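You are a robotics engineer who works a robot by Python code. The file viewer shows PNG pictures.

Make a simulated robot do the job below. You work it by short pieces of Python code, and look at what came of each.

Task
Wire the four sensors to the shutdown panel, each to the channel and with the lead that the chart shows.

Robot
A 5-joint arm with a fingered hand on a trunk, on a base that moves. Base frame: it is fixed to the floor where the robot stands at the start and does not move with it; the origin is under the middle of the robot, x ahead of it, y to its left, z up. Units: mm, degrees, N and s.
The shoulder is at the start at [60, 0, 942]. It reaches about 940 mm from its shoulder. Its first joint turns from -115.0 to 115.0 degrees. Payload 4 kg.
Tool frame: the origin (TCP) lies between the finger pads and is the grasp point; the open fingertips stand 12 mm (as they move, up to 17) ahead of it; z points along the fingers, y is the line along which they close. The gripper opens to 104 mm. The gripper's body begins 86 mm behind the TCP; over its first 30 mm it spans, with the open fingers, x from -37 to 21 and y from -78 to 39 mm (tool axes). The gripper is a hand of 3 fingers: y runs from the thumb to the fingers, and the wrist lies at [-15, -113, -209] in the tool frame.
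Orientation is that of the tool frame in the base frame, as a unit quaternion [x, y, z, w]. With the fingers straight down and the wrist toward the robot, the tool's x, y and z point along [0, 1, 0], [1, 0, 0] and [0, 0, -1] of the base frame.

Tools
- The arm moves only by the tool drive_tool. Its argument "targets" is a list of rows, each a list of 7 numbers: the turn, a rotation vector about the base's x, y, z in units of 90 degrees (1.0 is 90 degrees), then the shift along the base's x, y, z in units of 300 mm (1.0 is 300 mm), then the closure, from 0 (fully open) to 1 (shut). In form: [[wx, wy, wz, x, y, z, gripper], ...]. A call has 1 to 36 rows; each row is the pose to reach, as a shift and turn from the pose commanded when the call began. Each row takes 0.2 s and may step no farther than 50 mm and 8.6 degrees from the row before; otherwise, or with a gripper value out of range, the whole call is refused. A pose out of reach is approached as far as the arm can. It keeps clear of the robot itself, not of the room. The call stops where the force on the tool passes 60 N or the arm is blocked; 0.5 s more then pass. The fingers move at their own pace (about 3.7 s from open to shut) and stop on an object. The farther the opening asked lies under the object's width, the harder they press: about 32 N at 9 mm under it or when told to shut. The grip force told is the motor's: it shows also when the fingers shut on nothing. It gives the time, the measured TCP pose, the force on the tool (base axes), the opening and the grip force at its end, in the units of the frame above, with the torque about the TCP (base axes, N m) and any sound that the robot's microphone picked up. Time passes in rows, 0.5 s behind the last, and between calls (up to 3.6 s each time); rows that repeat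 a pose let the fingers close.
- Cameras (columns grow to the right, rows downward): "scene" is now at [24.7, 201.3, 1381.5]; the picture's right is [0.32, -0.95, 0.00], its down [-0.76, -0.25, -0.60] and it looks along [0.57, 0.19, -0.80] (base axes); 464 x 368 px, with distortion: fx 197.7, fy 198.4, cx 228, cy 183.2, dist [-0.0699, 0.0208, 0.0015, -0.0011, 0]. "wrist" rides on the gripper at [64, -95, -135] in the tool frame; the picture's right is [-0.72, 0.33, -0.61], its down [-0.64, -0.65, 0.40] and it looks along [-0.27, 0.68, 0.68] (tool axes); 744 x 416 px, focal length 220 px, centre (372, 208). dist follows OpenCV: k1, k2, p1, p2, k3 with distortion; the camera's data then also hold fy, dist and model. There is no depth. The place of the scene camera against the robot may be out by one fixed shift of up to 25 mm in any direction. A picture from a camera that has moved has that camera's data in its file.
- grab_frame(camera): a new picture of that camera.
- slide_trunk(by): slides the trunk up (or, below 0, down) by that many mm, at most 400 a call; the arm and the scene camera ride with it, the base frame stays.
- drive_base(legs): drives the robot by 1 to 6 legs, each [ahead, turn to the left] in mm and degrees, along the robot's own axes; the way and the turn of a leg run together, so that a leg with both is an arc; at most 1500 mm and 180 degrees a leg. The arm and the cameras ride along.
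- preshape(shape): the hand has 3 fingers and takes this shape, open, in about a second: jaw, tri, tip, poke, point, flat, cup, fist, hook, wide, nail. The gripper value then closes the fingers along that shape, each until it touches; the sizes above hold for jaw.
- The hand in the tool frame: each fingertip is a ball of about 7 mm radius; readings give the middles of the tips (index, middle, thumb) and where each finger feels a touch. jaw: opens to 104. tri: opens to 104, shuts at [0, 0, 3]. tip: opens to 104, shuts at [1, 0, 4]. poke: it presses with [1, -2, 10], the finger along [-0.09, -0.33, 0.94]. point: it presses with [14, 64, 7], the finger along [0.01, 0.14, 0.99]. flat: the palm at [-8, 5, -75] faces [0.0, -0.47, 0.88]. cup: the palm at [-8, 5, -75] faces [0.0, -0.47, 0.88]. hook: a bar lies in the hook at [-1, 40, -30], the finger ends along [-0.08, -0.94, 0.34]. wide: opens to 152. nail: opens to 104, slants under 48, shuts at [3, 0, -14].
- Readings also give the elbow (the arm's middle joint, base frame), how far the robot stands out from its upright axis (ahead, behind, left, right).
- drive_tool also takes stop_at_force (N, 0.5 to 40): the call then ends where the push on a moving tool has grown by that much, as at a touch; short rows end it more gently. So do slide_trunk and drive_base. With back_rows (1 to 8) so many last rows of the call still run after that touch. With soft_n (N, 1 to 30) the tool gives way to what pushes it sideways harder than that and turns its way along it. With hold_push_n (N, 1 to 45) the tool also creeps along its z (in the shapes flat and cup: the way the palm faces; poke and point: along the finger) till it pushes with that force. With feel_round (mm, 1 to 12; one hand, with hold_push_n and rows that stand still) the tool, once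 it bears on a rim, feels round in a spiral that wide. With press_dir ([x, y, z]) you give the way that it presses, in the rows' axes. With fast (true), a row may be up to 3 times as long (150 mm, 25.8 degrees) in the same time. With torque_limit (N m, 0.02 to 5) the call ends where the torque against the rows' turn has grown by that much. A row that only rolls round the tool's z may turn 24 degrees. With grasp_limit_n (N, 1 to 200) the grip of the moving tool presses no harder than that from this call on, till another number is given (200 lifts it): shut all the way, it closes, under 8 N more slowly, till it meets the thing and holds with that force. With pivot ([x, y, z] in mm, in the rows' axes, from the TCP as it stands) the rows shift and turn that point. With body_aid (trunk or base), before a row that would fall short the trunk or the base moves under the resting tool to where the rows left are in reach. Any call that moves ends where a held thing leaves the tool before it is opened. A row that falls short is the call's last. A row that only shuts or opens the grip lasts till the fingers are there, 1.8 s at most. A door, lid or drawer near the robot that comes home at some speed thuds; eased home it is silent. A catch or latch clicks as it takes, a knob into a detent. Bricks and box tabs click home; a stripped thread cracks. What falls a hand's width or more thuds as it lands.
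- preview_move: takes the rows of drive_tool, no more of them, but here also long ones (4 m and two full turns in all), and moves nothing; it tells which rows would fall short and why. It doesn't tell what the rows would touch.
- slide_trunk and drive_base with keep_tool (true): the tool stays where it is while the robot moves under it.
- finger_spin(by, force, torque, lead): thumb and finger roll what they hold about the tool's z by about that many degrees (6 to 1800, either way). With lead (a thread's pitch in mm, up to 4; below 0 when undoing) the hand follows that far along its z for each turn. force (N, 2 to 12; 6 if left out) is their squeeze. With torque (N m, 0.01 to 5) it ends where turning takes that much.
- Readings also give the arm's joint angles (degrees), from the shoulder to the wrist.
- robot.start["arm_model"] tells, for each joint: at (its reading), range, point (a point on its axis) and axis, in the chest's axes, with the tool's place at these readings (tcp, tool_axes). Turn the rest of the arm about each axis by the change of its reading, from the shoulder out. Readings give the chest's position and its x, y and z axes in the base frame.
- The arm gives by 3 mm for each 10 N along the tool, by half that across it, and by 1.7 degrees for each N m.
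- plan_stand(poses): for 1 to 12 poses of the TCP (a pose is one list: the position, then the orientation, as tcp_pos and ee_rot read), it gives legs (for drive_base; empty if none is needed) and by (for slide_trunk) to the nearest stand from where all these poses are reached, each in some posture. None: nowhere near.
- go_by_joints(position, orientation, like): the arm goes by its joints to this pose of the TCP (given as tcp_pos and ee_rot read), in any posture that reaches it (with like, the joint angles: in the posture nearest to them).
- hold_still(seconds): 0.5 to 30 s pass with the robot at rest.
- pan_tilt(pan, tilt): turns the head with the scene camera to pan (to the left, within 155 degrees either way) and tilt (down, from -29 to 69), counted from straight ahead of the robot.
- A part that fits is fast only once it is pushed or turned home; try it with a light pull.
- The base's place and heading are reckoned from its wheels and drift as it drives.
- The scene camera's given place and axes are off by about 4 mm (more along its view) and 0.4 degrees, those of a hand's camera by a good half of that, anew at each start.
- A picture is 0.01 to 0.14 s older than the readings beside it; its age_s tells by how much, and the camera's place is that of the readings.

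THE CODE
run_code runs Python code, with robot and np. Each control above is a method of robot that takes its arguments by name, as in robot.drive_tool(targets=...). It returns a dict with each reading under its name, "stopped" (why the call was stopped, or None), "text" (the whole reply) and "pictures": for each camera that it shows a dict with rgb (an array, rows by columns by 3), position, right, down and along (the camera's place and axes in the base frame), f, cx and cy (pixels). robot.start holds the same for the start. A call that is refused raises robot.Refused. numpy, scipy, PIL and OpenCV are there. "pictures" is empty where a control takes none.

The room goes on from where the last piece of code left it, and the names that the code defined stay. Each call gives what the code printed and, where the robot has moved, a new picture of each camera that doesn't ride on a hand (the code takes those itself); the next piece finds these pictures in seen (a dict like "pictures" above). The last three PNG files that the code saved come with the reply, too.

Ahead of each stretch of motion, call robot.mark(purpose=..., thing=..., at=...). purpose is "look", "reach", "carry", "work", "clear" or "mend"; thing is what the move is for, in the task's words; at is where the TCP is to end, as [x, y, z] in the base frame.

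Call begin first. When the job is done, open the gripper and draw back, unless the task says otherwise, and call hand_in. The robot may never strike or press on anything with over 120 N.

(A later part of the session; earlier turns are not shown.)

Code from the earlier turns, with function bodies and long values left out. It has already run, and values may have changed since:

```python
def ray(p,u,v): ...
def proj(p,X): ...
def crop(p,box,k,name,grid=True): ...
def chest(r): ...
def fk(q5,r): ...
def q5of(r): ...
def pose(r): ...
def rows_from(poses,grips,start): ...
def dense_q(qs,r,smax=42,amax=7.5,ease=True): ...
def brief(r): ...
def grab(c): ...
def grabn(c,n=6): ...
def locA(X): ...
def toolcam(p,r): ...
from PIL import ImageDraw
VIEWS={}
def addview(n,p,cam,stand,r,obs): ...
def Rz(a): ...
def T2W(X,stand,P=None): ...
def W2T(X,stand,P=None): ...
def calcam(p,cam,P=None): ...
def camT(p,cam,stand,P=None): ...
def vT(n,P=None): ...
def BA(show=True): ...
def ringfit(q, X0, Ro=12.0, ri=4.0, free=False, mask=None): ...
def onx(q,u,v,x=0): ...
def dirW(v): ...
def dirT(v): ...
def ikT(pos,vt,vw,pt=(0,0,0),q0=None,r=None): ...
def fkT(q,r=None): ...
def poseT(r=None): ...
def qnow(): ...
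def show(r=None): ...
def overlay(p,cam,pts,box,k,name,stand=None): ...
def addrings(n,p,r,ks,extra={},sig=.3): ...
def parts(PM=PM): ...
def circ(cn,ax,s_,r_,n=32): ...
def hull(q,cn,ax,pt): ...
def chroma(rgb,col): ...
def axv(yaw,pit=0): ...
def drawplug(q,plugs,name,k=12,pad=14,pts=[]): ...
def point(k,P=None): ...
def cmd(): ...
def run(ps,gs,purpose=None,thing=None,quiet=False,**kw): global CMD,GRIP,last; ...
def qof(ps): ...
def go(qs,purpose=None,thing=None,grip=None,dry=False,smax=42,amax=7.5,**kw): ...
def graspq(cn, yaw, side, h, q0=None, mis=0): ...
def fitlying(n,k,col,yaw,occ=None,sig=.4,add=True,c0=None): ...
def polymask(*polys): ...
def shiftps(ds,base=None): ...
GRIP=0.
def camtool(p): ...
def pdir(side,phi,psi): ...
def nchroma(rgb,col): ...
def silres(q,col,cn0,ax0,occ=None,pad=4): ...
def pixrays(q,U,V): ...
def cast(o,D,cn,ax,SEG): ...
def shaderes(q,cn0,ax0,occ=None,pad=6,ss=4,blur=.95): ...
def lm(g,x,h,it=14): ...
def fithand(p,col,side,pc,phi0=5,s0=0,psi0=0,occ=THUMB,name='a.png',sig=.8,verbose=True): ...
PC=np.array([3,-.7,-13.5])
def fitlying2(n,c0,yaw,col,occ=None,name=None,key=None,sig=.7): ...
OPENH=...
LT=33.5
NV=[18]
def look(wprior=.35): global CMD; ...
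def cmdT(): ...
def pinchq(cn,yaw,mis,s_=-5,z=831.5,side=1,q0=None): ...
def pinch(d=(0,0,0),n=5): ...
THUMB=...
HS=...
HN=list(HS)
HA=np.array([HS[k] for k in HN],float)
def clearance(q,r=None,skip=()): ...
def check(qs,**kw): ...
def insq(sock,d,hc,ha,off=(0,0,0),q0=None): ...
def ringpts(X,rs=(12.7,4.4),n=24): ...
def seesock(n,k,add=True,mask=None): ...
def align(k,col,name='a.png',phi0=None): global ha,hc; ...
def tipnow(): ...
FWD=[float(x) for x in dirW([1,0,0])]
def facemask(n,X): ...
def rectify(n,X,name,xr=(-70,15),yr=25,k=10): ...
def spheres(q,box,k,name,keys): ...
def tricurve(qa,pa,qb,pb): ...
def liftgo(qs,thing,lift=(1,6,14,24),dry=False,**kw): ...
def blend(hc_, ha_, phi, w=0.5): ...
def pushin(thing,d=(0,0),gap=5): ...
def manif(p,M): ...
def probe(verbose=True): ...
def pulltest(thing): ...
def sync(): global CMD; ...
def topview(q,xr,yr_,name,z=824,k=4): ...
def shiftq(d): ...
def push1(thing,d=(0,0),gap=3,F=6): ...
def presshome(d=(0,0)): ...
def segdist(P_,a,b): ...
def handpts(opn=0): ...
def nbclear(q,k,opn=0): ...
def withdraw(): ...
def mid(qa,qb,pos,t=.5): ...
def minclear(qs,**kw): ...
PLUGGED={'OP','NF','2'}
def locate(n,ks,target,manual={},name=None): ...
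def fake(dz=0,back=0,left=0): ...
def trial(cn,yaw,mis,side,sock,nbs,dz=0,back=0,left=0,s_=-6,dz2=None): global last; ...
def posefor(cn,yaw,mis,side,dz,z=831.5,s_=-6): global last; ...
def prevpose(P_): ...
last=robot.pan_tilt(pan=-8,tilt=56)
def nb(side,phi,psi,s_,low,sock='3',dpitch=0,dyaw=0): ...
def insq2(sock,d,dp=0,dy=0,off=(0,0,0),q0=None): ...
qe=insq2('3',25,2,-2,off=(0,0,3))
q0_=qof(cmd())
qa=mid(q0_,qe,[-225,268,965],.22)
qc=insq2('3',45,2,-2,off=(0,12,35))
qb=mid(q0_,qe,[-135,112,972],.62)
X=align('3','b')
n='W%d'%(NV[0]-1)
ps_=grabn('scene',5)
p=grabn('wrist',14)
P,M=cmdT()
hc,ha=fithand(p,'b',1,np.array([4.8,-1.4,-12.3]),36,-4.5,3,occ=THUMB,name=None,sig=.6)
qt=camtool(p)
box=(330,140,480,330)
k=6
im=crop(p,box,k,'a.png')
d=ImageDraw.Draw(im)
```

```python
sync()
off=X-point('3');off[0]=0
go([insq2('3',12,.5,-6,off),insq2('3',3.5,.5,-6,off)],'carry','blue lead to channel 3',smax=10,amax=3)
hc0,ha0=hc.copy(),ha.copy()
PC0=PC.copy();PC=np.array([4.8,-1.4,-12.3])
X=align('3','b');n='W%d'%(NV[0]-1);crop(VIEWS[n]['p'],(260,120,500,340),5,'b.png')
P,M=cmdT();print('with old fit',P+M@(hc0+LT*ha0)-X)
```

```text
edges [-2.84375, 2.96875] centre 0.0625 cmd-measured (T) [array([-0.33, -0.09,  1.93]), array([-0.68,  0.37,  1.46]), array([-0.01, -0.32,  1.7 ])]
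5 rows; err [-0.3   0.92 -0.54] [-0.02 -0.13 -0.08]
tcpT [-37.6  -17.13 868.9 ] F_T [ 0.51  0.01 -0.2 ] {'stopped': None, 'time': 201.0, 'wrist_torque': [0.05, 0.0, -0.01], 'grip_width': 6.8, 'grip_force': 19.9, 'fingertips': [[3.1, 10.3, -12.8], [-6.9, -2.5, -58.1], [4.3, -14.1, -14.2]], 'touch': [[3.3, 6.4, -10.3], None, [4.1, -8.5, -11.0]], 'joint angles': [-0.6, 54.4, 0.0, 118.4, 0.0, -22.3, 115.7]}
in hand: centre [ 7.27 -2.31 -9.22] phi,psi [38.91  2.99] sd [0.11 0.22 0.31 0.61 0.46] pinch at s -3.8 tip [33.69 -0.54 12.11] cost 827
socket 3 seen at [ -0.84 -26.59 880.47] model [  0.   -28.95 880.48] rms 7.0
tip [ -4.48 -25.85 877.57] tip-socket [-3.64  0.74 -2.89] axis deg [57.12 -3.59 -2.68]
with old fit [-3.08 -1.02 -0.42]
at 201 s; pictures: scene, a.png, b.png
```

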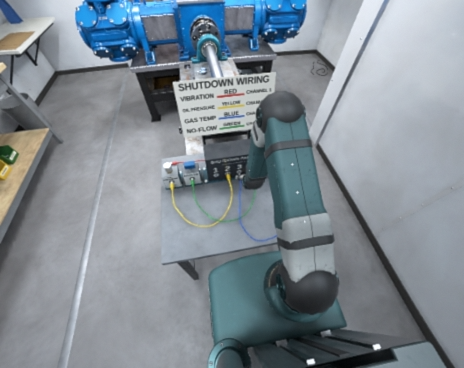

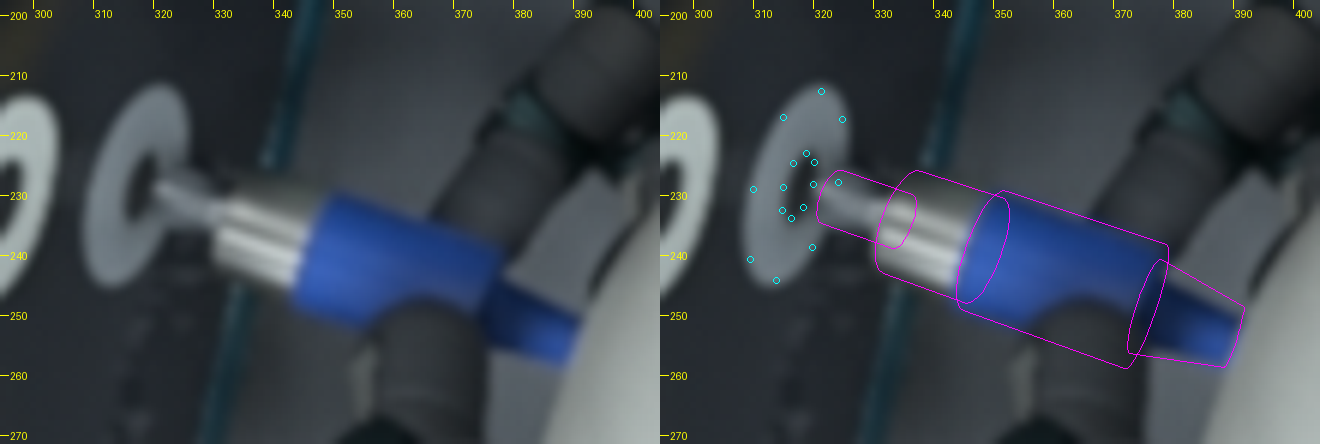

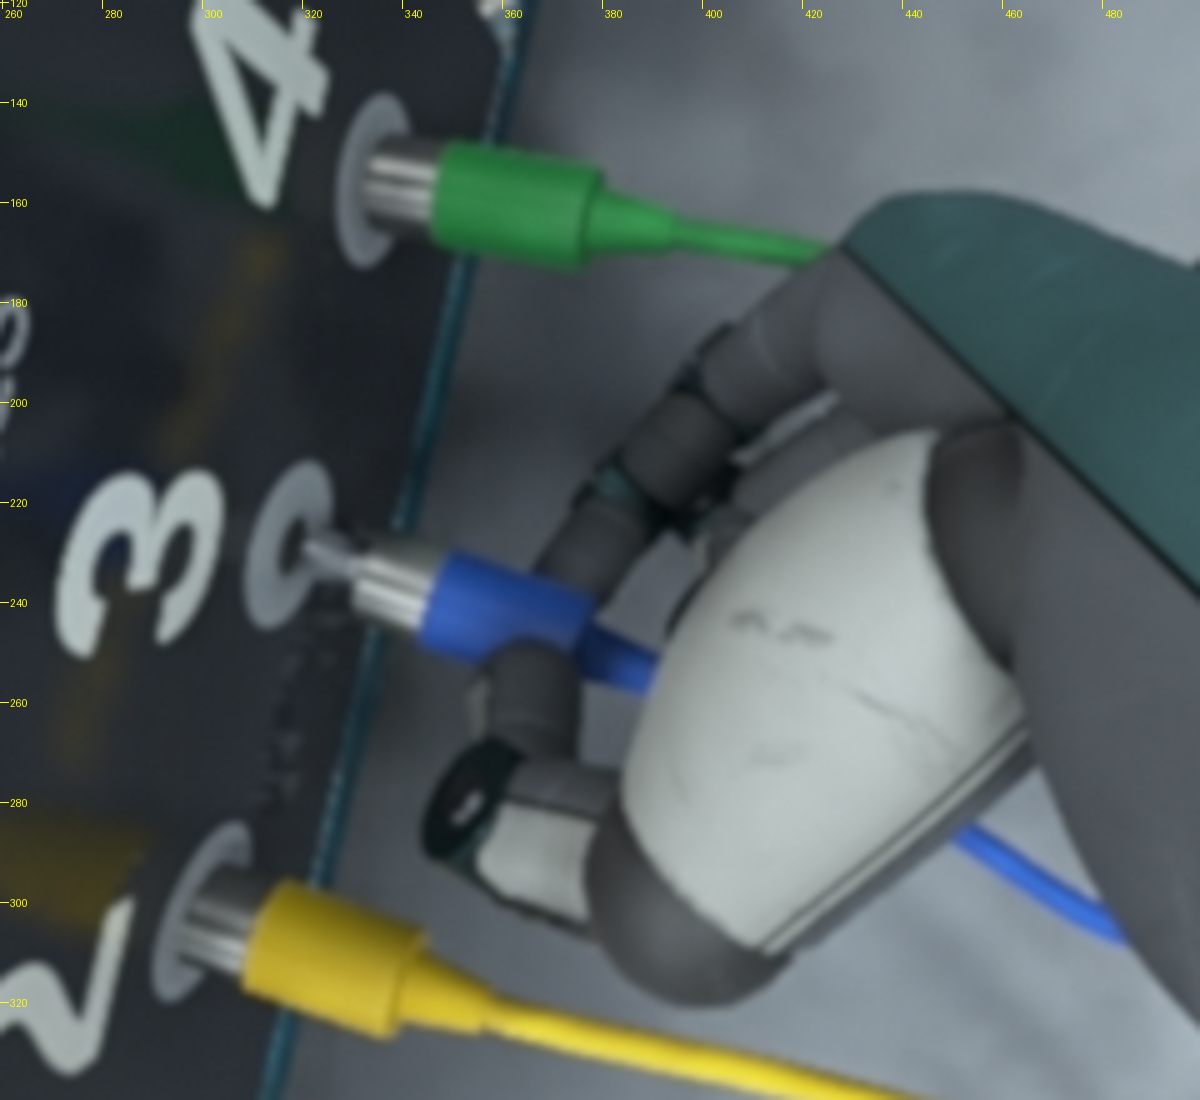

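```python
hc,ha=blend(hc,ha,35.3,.7);P,M=cmdT();e=P+M@(hc+LT*ha)-X;print(e)
t,F=push1('blue lead into channel 3',(-e[1]-.2,-e[2]),-e[0])
n,p=look();crop(p,(260,120,500,340),5,'b.png')
```

```text
blend phi,psi 36.4 1.3 tip moved -2.1
[-4.45  0.46 -0.95]
7 rows; err [-5.54 -1.39  0.46] [ 0.05  0.05 -0.07]
tcpT [-31.27 -19.31 870.5 ] F_T [-1.09  0.78  1.1 ] {'stopped': "stopped in row 6: the force on the tool changed by as much as was asked; the commanded pose now lies on the row's line, as far along as the tool got", 'time': 202.7, 'wrist_torque': [-0.04, 0.0, -0.09], 'grip_width': 6.5, 'grip_force': 32.2, 'fingertips': [[3.5, 10.4, -12.4], [-6.9, -2.5, -58.1], [3.5, -14.4, -15.8]], 'touch': [[3.5, 6.0, -9.4], None, [2.4, -9.4, -10.1]], 'joint angles': [-0.4, 54.4, 0.0, 117.4, 0.0, -21.3, 115.8], 'stopped in row 6': "the force on the tool changed by as much as was asked; the commanded pose now lies on the row's line, as far along as the tool got"}
tip [ 1.96 -1.64  0.42]
at 203 s; pictures: scene, b.png
```

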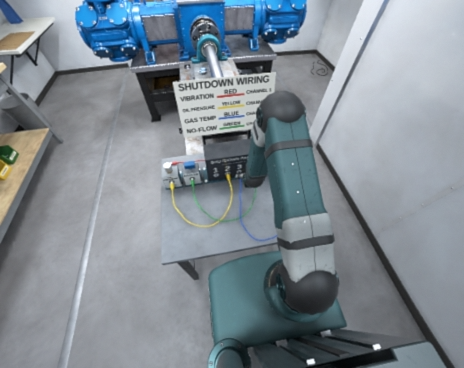

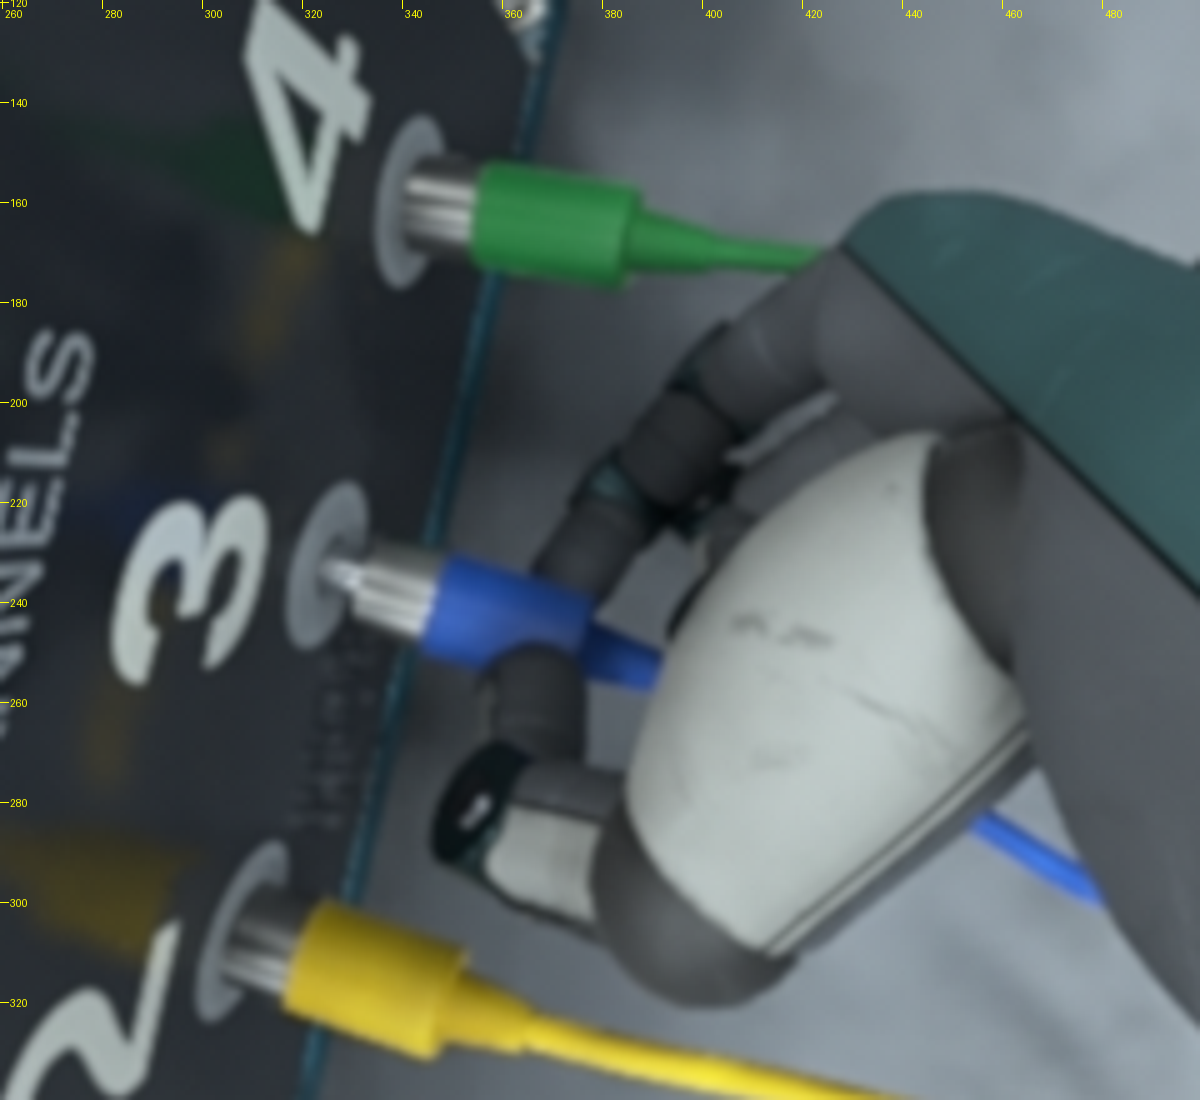

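```python
ok=presshome((1.3,0));print(ok)
n,p=look();crop(p,(260,120,500,340),5,'a.png')
if ok: print(pulltest('blue lead in channel 3'))
```

```text
8 rows; err [ 4.27 -1.65 -1.54] [-0.07  0.47  0.09]
tcpT [-27.26 -19.85 869.3 ] F_T [-21.53  -1.29  -1.6 ] {'stopped': None, 'time': 204.5, 'mean force': [2.98, 16.81, -1.23], 'wrist_torque': [-0.06, -0.05, -0.28], 'grip_width': 7.1, 'grip_force': 31.6, 'fingertips': [[3.5, 10.4, -12.4], [-6.9, -2.5, -58.1], [0.1, -12.7, -16.1]], 'touch': [[4.6, 7.5, -9.1], None, [1.8, -8.2, -10.7]], 'joint angles': [-0.4, 54.9, 0.0, 115.9, 0.0, -19.7, 115.8]}
tip [ 6.06 -2.17 -1.03]
False
at 204 s; pictures: scene, a.png
```

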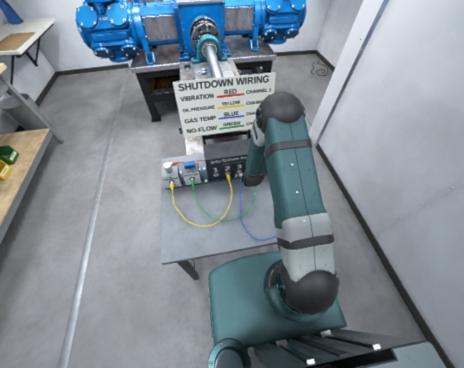

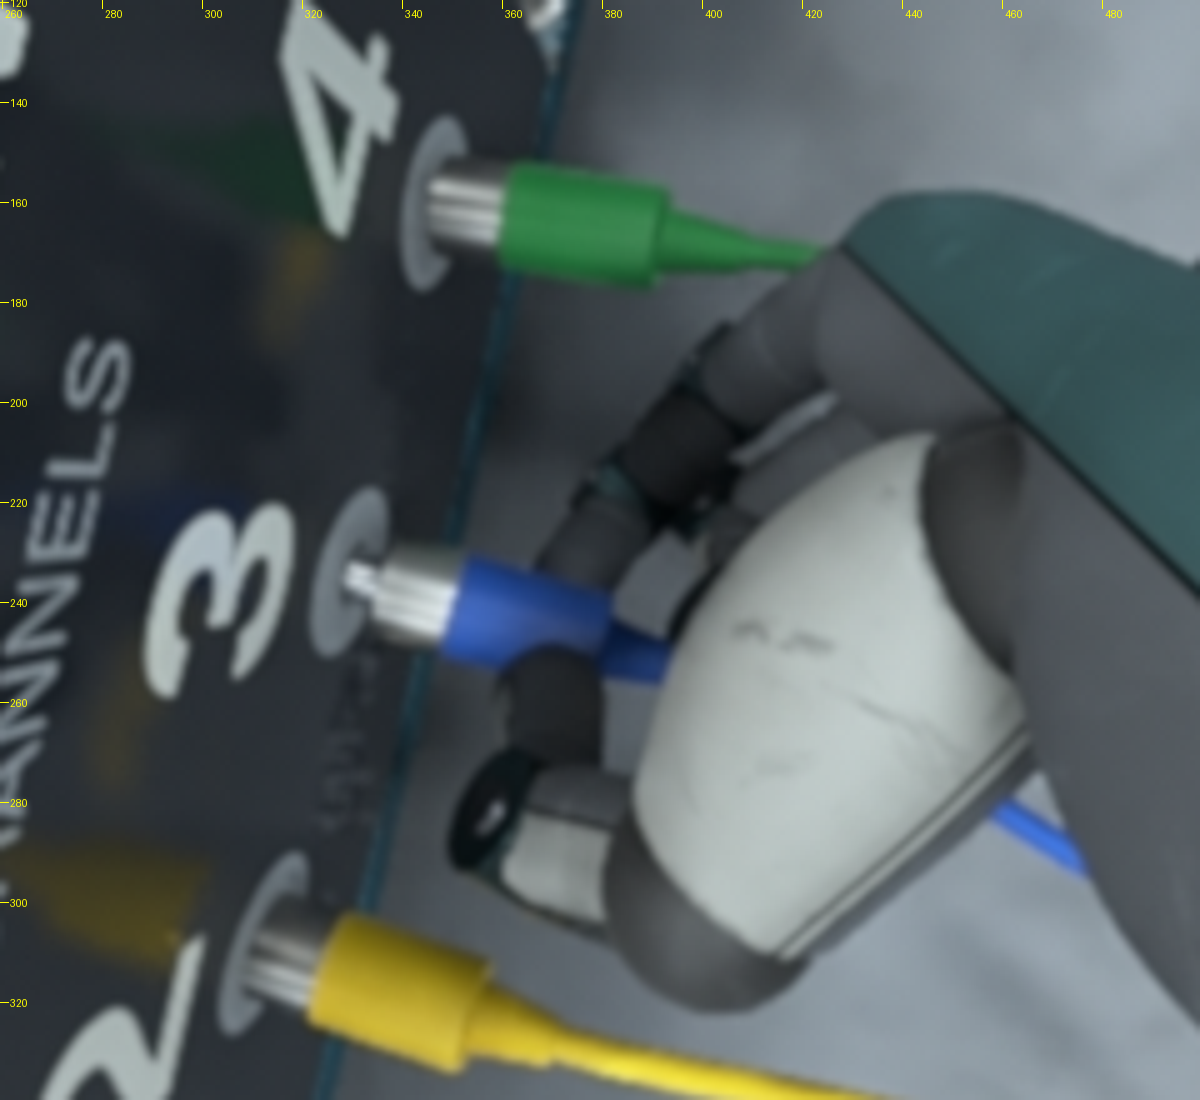

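```python
hc0,ha0=hc.copy(),ha.copy();PC=np.array([2.5,-1.,-12.5])
Xo=X.copy();X=align('3','b');n='W%d'%(NV[0]-1);rectify(n,X,'b.png')
P,M=cmdT();print('centre-X',P+M@hc-X,'pinch-X',P+M@PC-X)
```

```text
in hand: centre [  4.27  -1.37 -10.69] phi,psi [38.96 -0.36] sd [0.13 0.24 0.34 0.62 0.5 ] pinch at s -2.5 tip [30.71 -1.58 10.69] cost 1424
socket 3 seen at [ -1.39 -27.71 880.38] model [  0.   -28.95 880.48] rms 5.5
tip [  2.65 -27.23 877.43] tip-socket [ 4.04  0.48 -2.95] axis deg [57.28 -1.25 -0.89]
centre-X [-29.45   1.21  -2.43] pinch-X [-31.98   0.81  -2.43]
at 204 s; pictures: a.png, b.png
```

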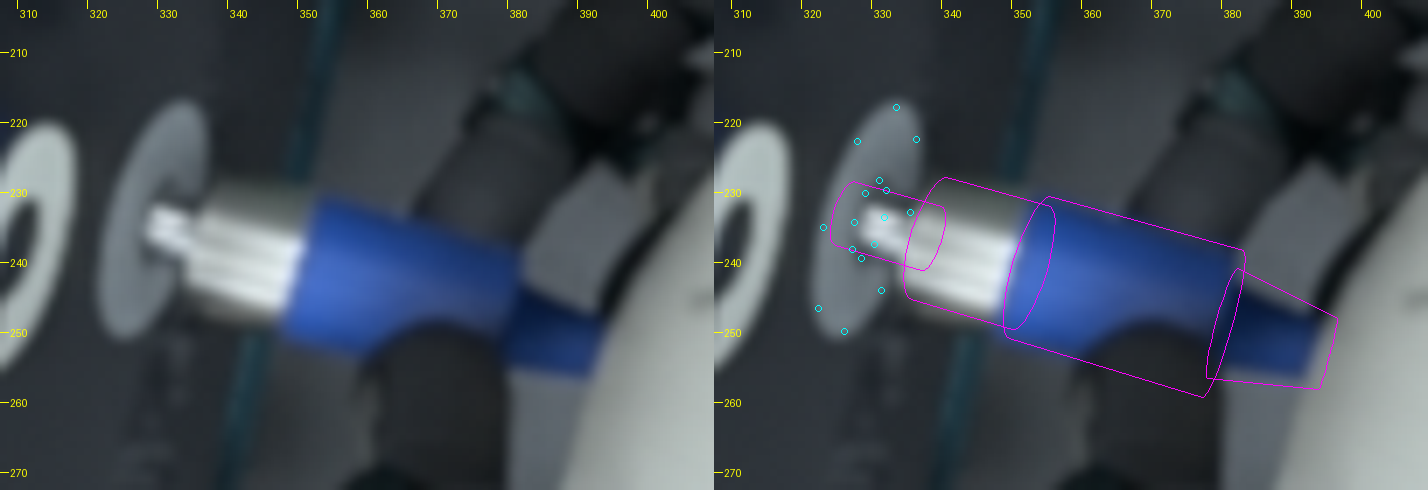

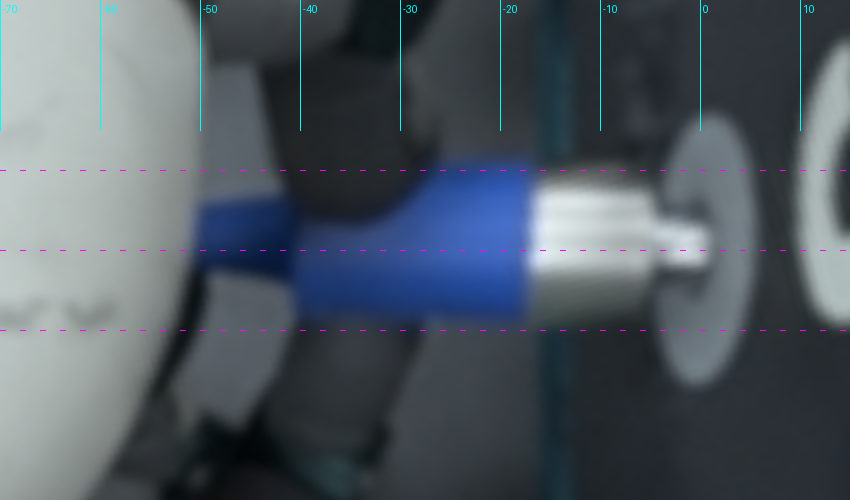

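```python
run(shiftps([[0,0.3,1.]]+[[0,.3,2.2]]*6),1.0,'work','blue lead into channel 3',hold_push_n=26,press_dir=FWD)
print('tip',tipnow()-X);ok='snap' in str(last.get('heard'))
n,p=look();crop(p,(260,120,500,340),5,'a.png')
if ok: print(pulltest('blue lead in channel 3'))
```

```text
7 rows; err [ 1.89 -0.57 -0.32] [ 0.05  0.09 -0.19]
tcpT [-25.55 -20.19 870.9 ] F_T [-24.69  -0.45  -2.8 ] {'stopped': None, 'time': 206.1, 'mean force': [3.89, 23.12, -3.7], 'wrist_torque': [-0.1, -0.06, -0.31], 'grip_width': 7.2, 'grip_force': 32.3, 'fingertips': [[3.5, 10.4, -12.4], [-6.9, -2.5, -58.1], [-0.3, -12.2, -15.6]], 'touch': [[4.2, 7.7, -9.7], None, [1.2, -7.0, -12.3]], 'joint angles': [-0.4, 54.8, 0.0, 115.4, 0.0, -18.9, 115.8]}
tip [ 5.92  0.11 -1.13]
at 206 s; pictures: scene, a.png
```

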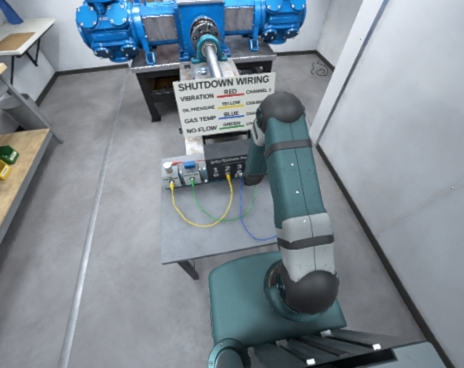

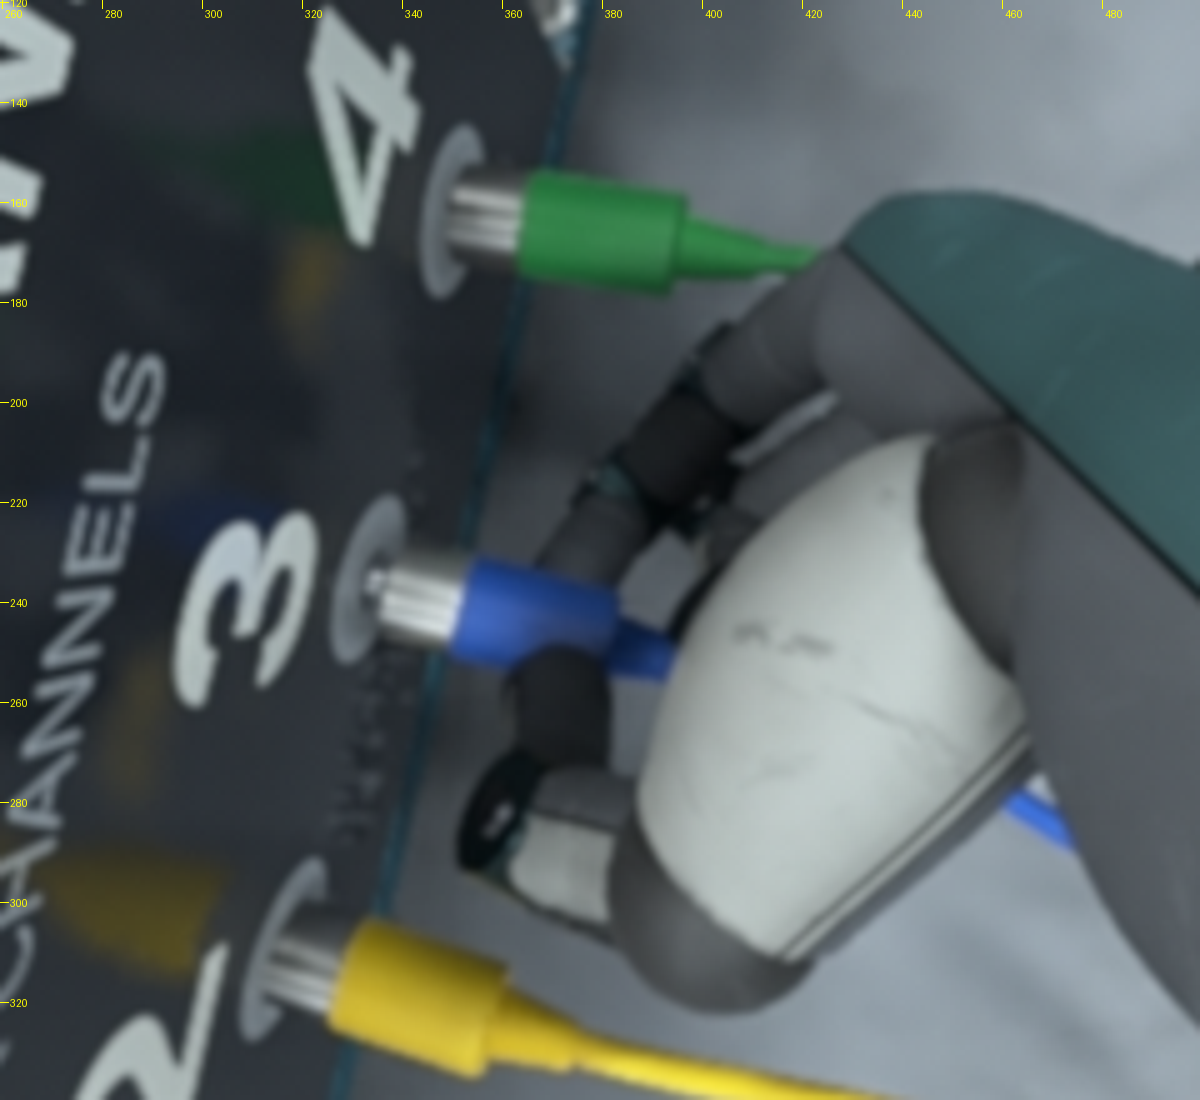

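```python
run(shiftps([[0,1.,0]]*7),1.0,'work','blue lead into channel 3',hold_push_n=31,press_dir=FWD)
print('tip',tipnow()-X);ok='snap' in str(last.get('heard'))
n,p=look();crop(p,(260,120,500,340),5,'a.png')
if ok: print(pulltest('blue lead in channel 3'))
```

```text
7 rows; err [ 5.84 -1.15  0.05] [ 0.06 -0.1   0.11]
tcpT [-19.67 -19.91 870.8 ] F_T [-24.83  -2.12  -0.8 ] {'stopped': None, 'time': 207.8, 'mean force': [3.55, 26.93, -2.34], 'wrist_torque': [-0.09, -0.03, -0.29], 'grip_width': 7.7, 'grip_force': 31.9, 'fingertips': [[3.5, 10.4, -12.4], [-6.9, -2.5, -58.1], [-1.0, -12.3, -17.0]], 'touch': [[4.4, 6.8, -9.8], None, [1.1, -7.4, -13.1]], 'joint angles': [-0.5, 55.0, 0.0, 114.3, 0.0, -18.0, 115.9], 'heard': 'snap'}
tip [11.81  0.48 -1.2 ]
8 rows; err [-2.7   4.56  0.53] [-0.11 -0.53  0.44]
tcpT [-22.26 -15.16 871.6 ] F_T [ 3.96 -4.45 -1.8 ] {'stopped': None, 'time': 209.6, 'mean force': [-3.29, 1.74, -1.9], 'wrist_torque': [0.04, -0.07, 0.04], 'grip_width': 6.6, 'grip_force': 32.5, 'fingertips': [[4.1, 10.8, -11.7], [-6.9, -2.5, -58.1], [3.7, -12.2, -16.0]], 'touch': [[3.9, 7.3, -10.0], None, [4.2, -7.1, -12.7]], 'joint angles': [-0.7, 54.4, 0.0, 115.9, 0.0, -19.7, 115.7]}
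tip [ 9.2   5.47 -0.13]
True
at 210 s; pictures: scene, a.png, b.png
```

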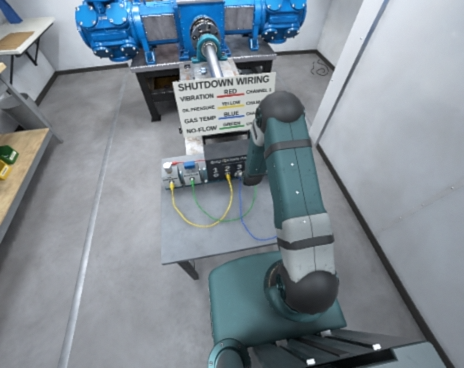

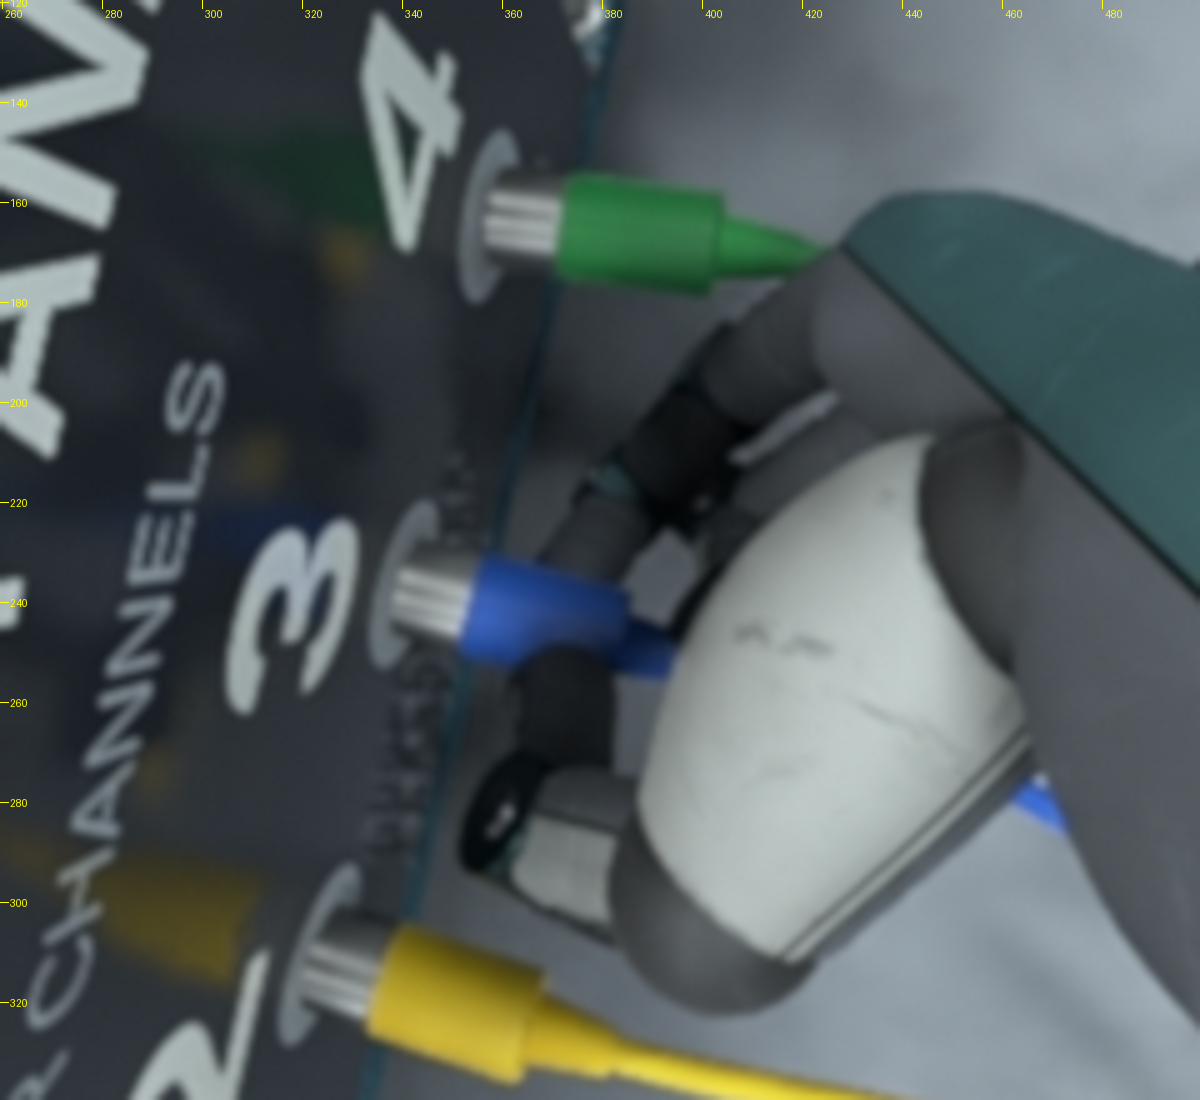

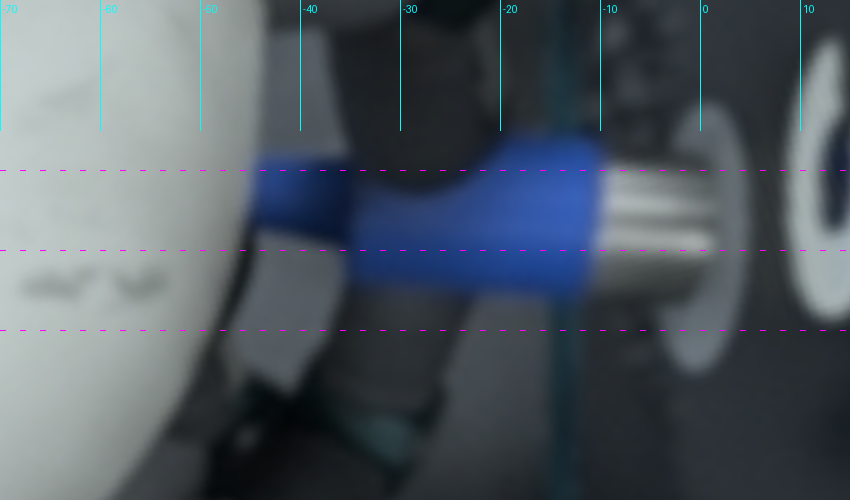

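```python
PC=PC0.copy();PLUGGED.add('3')
run(shiftps([[.7,0,0]]),0.76,'clear','blue lead in channel 3')
sync()
q1=shiftq([-16,1,3]);q2=shiftq([-32,0,30]);q3=shiftq([-55,-8,62])
cr=np.array([-285,-285,828.]);QR=[40,60,135,-70,-55]
qh=pinchq(cr,-90,-8,s_=-5,z=925,side=-1,q0=QR)
qm=mid(q3,qh,[-170,-160,965])
check([q1,q2,q3,qm,qh],smax=36)
print([nbclear(x,'4',5) for x in(q1,q2,q3)],[nbclear(x,'3',5) for x in(q1,q2,q3)])
```

```text
1 rows; err [-2.4  -1.01  1.16] [-0.09 -0.03  0.14]
tcpT [-24.63 -16.92 873.1 ] F_T [-1.74 -0.49  1.8 ] {'stopped': None, 'time': 211.7, 'wrist_torque': [0.07, 0.0, -0.01], 'grip_width': 26.0, 'grip_force': 0.0, 'fingertips': [[2.1, 19.9, -14.2], [-9.0, -3.8, -48.7], [1.8, -21.4, -14.2]], 'touch': [None, [-9.4, 3.0, -25.2], None], 'joint angles': [-0.7, 54.3, 0.0, 116.3, 0.0, -20.0, 115.6]}
edges [-2.84375, 2.96875] centre 0.0625 cmd-measured (T) [array([ 0.93,  0.71, -0.43]), array([ 0.78,  0.73, -0.03]), array([ 0.55, -0.19,  0.08])]
[ -1.  53. 119. -22. 116.] [-47. -23. 886.] [(39.9, 'panel', 'itip'), (41.7, 'table', 'idip')]
[ -1.  47. 125. -22. 115.] [-63. -25. 915.] [(56.4, 'panel', 'itip'), (70.8, 'table', 'idip')]
[  0.  42. 130. -21. 114.] [-82. -31. 943.] [(75.3, 'panel', 'itip'), (99.0, 'table', 'idip')]
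[  3.  38. 134. -22. 107.] [-105.  -50.  953.] [(97.8, 'panel', 'itip'), (110.6, 'table', 'idip')]
[  6.  37. 136. -23.  98.] [-116.  -65.  958.] [(107.8, 'panel', 'itip'), (117.9, 'table', 'idip')]
[  8.  36. 138. -24.  89.] [-124.  -78.  961.] [(113.5, 'panel', 'idip'), (123.5, 'table', 'idip')]
[ 10.  35. 139. -26.  80.] [-131.  -90.  963.] [(117.4, 'panel', 'idip'), (126.6, 'sGT', 'ipip')]
[ 12.  35. 139. -27.  71.] [-137. -103.  965.] [(120.8, 'panel', 'ipip'), (128.6, 'sGT', 'ipip')]
[ 14.  34. 140. -28.  62.] [-144. -115.  965.] [(125.2, 'panel', 'ipip'), (131.9, 'sGT', 'ipip')]
[ 16.  34. 141. -30.  54.] [-151. -128.  966.] [(130.7, 'panel', 'ipip'), (135.8, 'table', 'itip')]
[ 18.  34. 141. -31.  45.] [-158. -142.  966.] [(136.4, 'table', 'itip'), (137.7, 'panel', 'ipip')]
[ 20.  34. 142. -33.  36.] [-167. -156.  965.] [(136.3, 'table', 'itip'), (146.5, 'panel', 'ipip')]
[ 22.  34. 143. -35.  28.] [-177. -170.  963.] [(135.3, 'table', 'itip'), (153.5, 'sGT', 'ipip')]
[ 24.  34. 143. -37.  19.] [-189. -184.  960.] [(133.0, 'table', 'itip'), (160.7, 'sGT', 'ipip')]
[ 27.  35. 144. -39.  10.] [-201. -198.  957.] [(129.5, 'table', 'ttip'), (168.5, 'sGT', 'ipip')]
[ 29.  36. 145. -42.   2.] [-213. -212.  952.] [(124.9, 'table', 'ttip'), (176.7, 'sGT', 'ipip')]
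[ 31.  37. 145. -44.  -7.] [-226. -226.  948.] [(120.0, 'table', 'ttip'), (185.5, 'sGT', 'ipip')]
[ 33.  38. 146. -47. -15.] [-239. -239.  942.] [(115.0, 'table', 'ttip'), (194.9, 'sGT', 'ipip')]
[ 35.  40. 146. -50. -24.] [-253. -251.  937.] [(109.8, 'table', 'ttip'), (205.2, 'sGT', 'ipip')]
[ 37.  41. 147. -53. -32.] [-266. -264.  932.] [(104.8, 'table', 'ttip'), (216.0, 'sVIB', 'ipip')]
[ 39.  43. 147. -56. -40.] [-280. -275.  926.] [(99.1, 'table', 'itip'), (227.6, 'sVIB', 'ipip')]
[ 40.  44. 147. -57. -44.] [-285. -280.  924.] [(96.8, 'table', 'itip'), (232.5, 'sVIB', 'ipip')]
[['18.8 idip1.0', '10.5 ipip0.25', '0.8 ipip1.0'], ['33.9 idip0.5', '25.7 idip0.75', '11.1 idip1.0'], ['62.9 itip1.0', '56.4 itip1.0', '42.6 idip0.5']] [['5.2 itip0.0', '-2.6 itip0.0', '-0.3 itip0.0'], ['24.1 itip0.0', '16.3 itip0.0', '11.8 itip0.0'], ['62.1 itip0.0', '56.4 itip0.0', '45.6 itip0.25']]
at 212 s; pictures: scene
```

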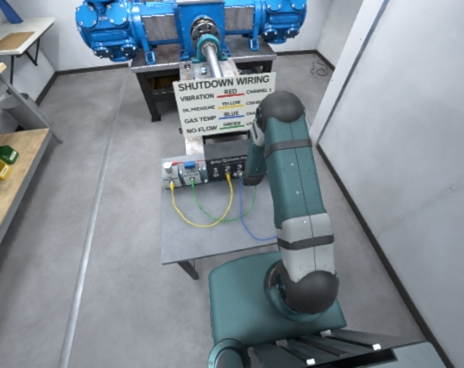

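```python
def camq(q):
    P,M=fkT(q);ct=camtool(p);o=dict(ct);o['position']=P+M@ct['position']
    for k in('right','down','along'):o[k]=M@ct[k]
    return o
q1=shiftq([-13,-1,5]);q2=shiftq([-30,-2,30])
qh=pinchq(np.array([-283,-300,828.]),-90,-8,s_=-5,z=905,side=-1,q0=QR);qm=mid(q3,qh,[-170,-165,960])
for x in dense_q([qof(cmd()),q1,q2,q3,qm,qh],last,36):
    cq=camq(x);pts=np.array([[-292,-270,828],[-292,-313,828],[-260,-330,828]]);P,M=fkT(x)
    print(np.round(x),np.round(P+M@PC),np.round(proj(cq,pts)).tolist(),np.round((pts[1]-cq['position'])@cq['along']))
```

```text
[ -1.  53. 120. -21. 115.] [-46. -26. 889.] [[744.0, 22.0], [755.0, -29.0], [710.0, -49.0]] 179.0
[ -0.  47. 125. -21. 115.] [-64. -27. 918.] [[675.0, 49.0], [685.0, 6.0], [648.0, -11.0]] 211.0
[  1.  41. 131. -21. 114.] [-85. -33. 945.] [[620.0, 73.0], [628.0, 36.0], [598.0, 20.0]] 244.0
[  3.  39. 135. -22. 106.] [-109.  -50.  950.] [[586.0, 117.0], [595.0, 85.0], [569.0, 68.0]] 269.0
[  6.  38. 137. -24.  97.] [-121.  -65.  953.] [[573.0, 157.0], [583.0, 128.0], [560.0, 110.0]] 285.0
[  8.  37. 138. -25.  88.] [-129.  -78.  955.] [[562.0, 192.0], [573.0, 165.0], [553.0, 145.0]] 295.0
[ 10.  36. 139. -26.  79.] [-137.  -91.  957.] [[550.0, 223.0], [563.0, 199.0], [545.0, 178.0]] 303.0
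[ 13.  36. 140. -28.  70.] [-143. -104.  958.] [[537.0, 252.0], [551.0, 230.0], [535.0, 207.0]] 306.0
[ 15.  36. 140. -30.  61.] [-149. -118.  958.] [[521.0, 279.0], [536.0, 258.0], [522.0, 234.0]] 307.0
[ 17.  35. 141. -31.  52.] [-156. -132.  959.] [[503.0, 304.0], [520.0, 284.0], [508.0, 258.0]] 306.0
[ 19.  35. 141. -33.  43.] [-162. -146.  959.] [[482.0, 326.0], [501.0, 307.0], [491.0, 280.0]] 301.0
[ 21.  35. 142. -35.  35.] [-168. -162.  959.] [[458.0, 346.0], [479.0, 328.0], [471.0, 300.0]] 294.0
[ 23.  35. 142. -37.  26.] [-176. -178.  959.] [[431.0, 362.0], [454.0, 346.0], [449.0, 315.0]] 285.0
[ 25.  36. 142. -39.  17.] [-184. -194.  957.] [[402.0, 373.0], [428.0, 358.0], [426.0, 326.0]] 274.0
[ 27.  37. 143. -41.   9.] [-194. -210.  952.] [[372.0, 376.0], [400.0, 364.0], [402.0, 330.0]] 262.0
[ 30.  38. 143. -44.   0.] [-206. -225.  947.] [[342.0, 372.0], [374.0, 363.0], [380.0, 329.0]] 250.0
[ 32.  39. 143. -46.  -8.] [-218. -240.  940.] [[314.0, 360.0], [349.0, 355.0], [359.0, 322.0]] 238.0
[ 34.  41. 143. -49. -17.] [-232. -254.  933.] [[291.0, 340.0], [327.0, 341.0], [341.0, 309.0]] 228.0
[ 36.  43. 143. -52. -25.] [-246. -267.  925.] [[275.0, 312.0], [311.0, 320.0], [329.0, 291.0]] 219.0
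[ 38.  46. 143. -55. -34.] [-261. -280.  916.] [[266.0, 280.0], [302.0, 296.0], [322.0, 270.0]] 212.0
[ 40.  48. 144. -58. -42.] [-277. -291.  908.] [[268.0, 245.0], [299.0, 268.0], [322.0, 248.0]] 207.0
[ 41.  49. 144. -60. -46.] [-283. -295.  904.] [[271.0, 230.0], [301.0, 257.0], [324.0, 239.0]] 205.0
at 212 s; pictures: none, as the robot has not moved
```

```python
qh=pinchq(np.array([-262,-285,828.]),-90,-14,s_=-5,z=914,side=-1,q0=QR);qm=mid(q3,qh,[-165,-155,958]);print(qh)
qq=dense_q([qof(cmd()),q1,q2,q3,qm,qh],last,36)
ps=[fk(q1,last)]+[fk(x,last) for x in qq]
run(ps,GRIP,'reach','blue lead, right plug')
n,p=look();crop(p,(0,0,744,416),2,'b.png');topview(vT(n),(-370,-170),(-390,-170),'a.png')
```

```text
[ 38.11  44.04 142.03 -48.16 -33.52]
21 rows; err [ 0.6   0.74 -1.57] [ 0.27 -0.06 -0.22]
tcpT [-262.58 -286.87  900.2 ] F_T [-0.39 -0.09 -0.7 ] {'stopped': None, 'time': 216.4, 'wrist_torque': [0.01, -0.04, -0.01], 'grip_width': 24.8, 'grip_force': 0.0, 'fingertips': [[2.1, 19.9, -14.2], [-8.6, -3.2, -47.5], [2.5, -19.4, -15.3]], 'joint angles': [38.0, 44.4, 0.0, 141.9, 0.0, -48.3, -33.2]}
at 216 s; pictures: scene, b.png, a.png
```

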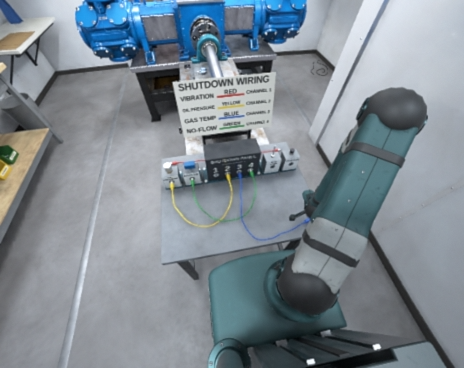

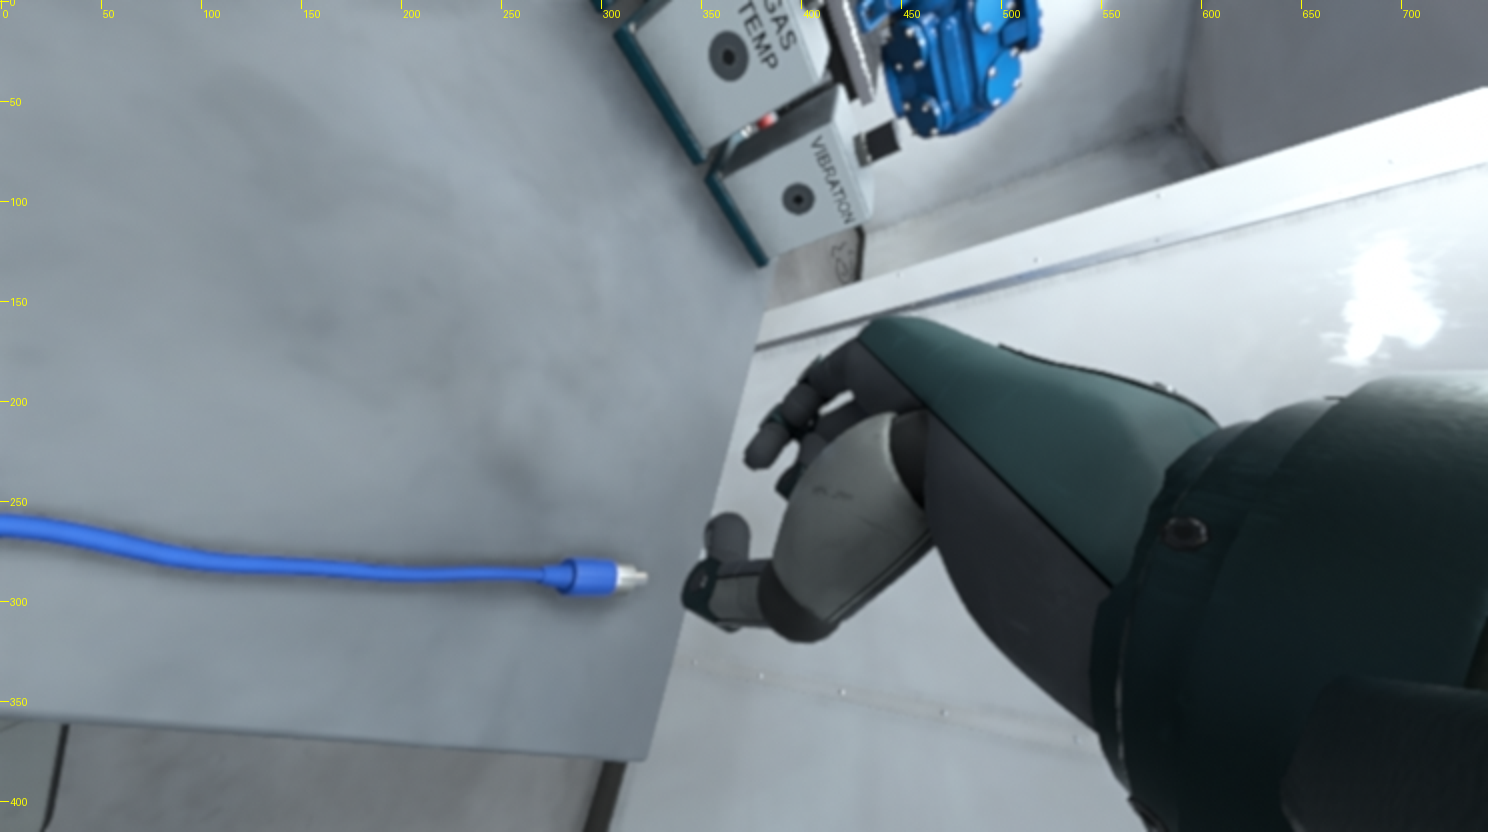

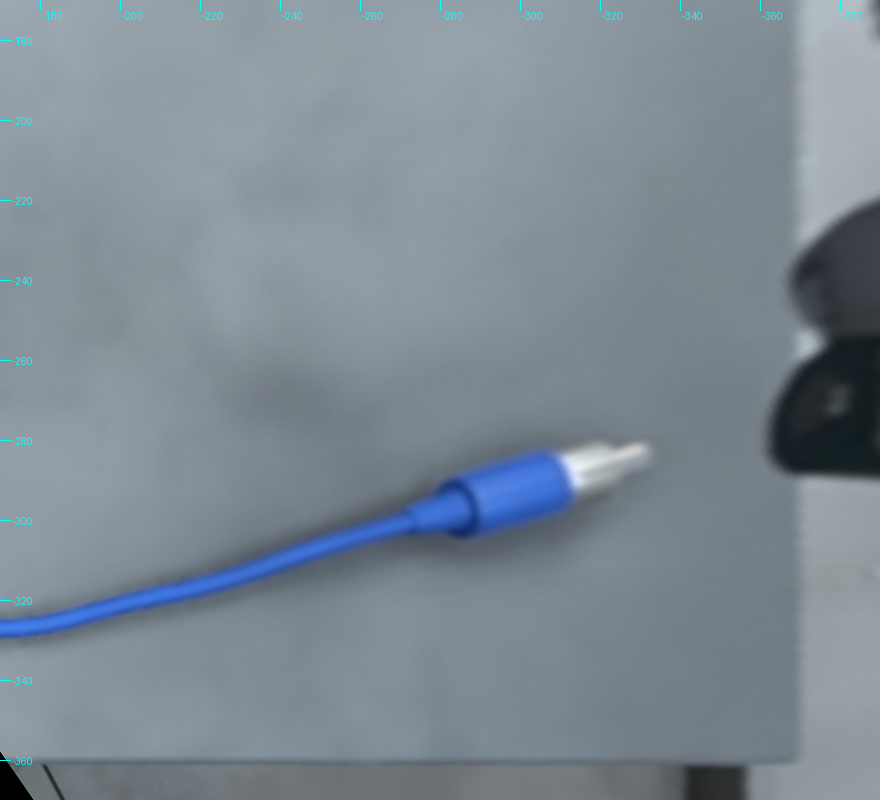

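```python
c,yaw=fitlying2(n,np.array([-294,-294,828.]),-74,'b',OPENH,None)
Xg=seesock(n,'GT');Xv=seesock(n,'VIB')
pos=c-1*axv(yaw);hy=-89.5
qA=pinchq(pos+[-2,0,0],hy,0,s_=0,z=856,side=-1,q0=QR);qB=pinchq(pos+[-2,0,0],hy,0,s_=0,z=832,side=-1,q0=QR)
qC=pinchq(pos+[-15,0,0],hy-1,0,s_=0,z=831.5,side=-1,q0=QR)
for q_,h_ in((qB,hy),(qC,hy-1)):
    a_=fkT(q_)[1].T@axv(h_);pT,MT=fkT(q_);pts=HA[:,:3]@MT.T+pT;h=pts[:,2]-HA[:,3]-820
    print(q_,np.degrees(np.arctan2(a_[2],-a_[0])),{nm:round(min(h[i] for i in range(len(h)) if HN[i]==nm),1) for nm in('itip','idip','ipip','ttip','tip_','cam')})
print(robot.preview_move(targets=rows_from([fk(x,last) for x in(qA,qB,qC)],[GRIP]*3,cmd()))['text'][:200])
```

```text
W70 b sil [-294.76 -291.92  -74.39] shade [-294.86 -291.83  -74.24] 239
socket GT seen at [   1.55 -205.83  881.54] model [   0.27 -205.51  880.45] rms 5.1
socket VIB seen at [   1.42 -306.74  881.63] model [  -0.31 -306.21  880.01] rms 3.7
[ 40.75  71.47 136.44 -83.72 -59.21] 45.26849573091167 {'itip': np.float64(3.9), 'idip': np.float64(7.8), 'ipip': np.float64(15.6), 'ttip': np.float64(5.0), 'tip_': np.float64(9.0), 'cam': np.float64(36.9)}
[ 42.11  72.7  137.3  -86.31 -59.84] 45.99616682024792 {'itip': np.float64(3.4), 'idip': np.float64(7.2), 'ipip': np.float64(14.9), 'ttip': np.float64(4.5), 'tip_': np.float64(8.5), 'cam': np.float64(34.7)}
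every row is in reach
fingertips at the last pose, as now bent (base frame): [[562.0, 480.0, 833.0], [583.0, 499.0, 864.0], [572.0, 519.0, 834.0]]
at 216 s; pictures: scene
```

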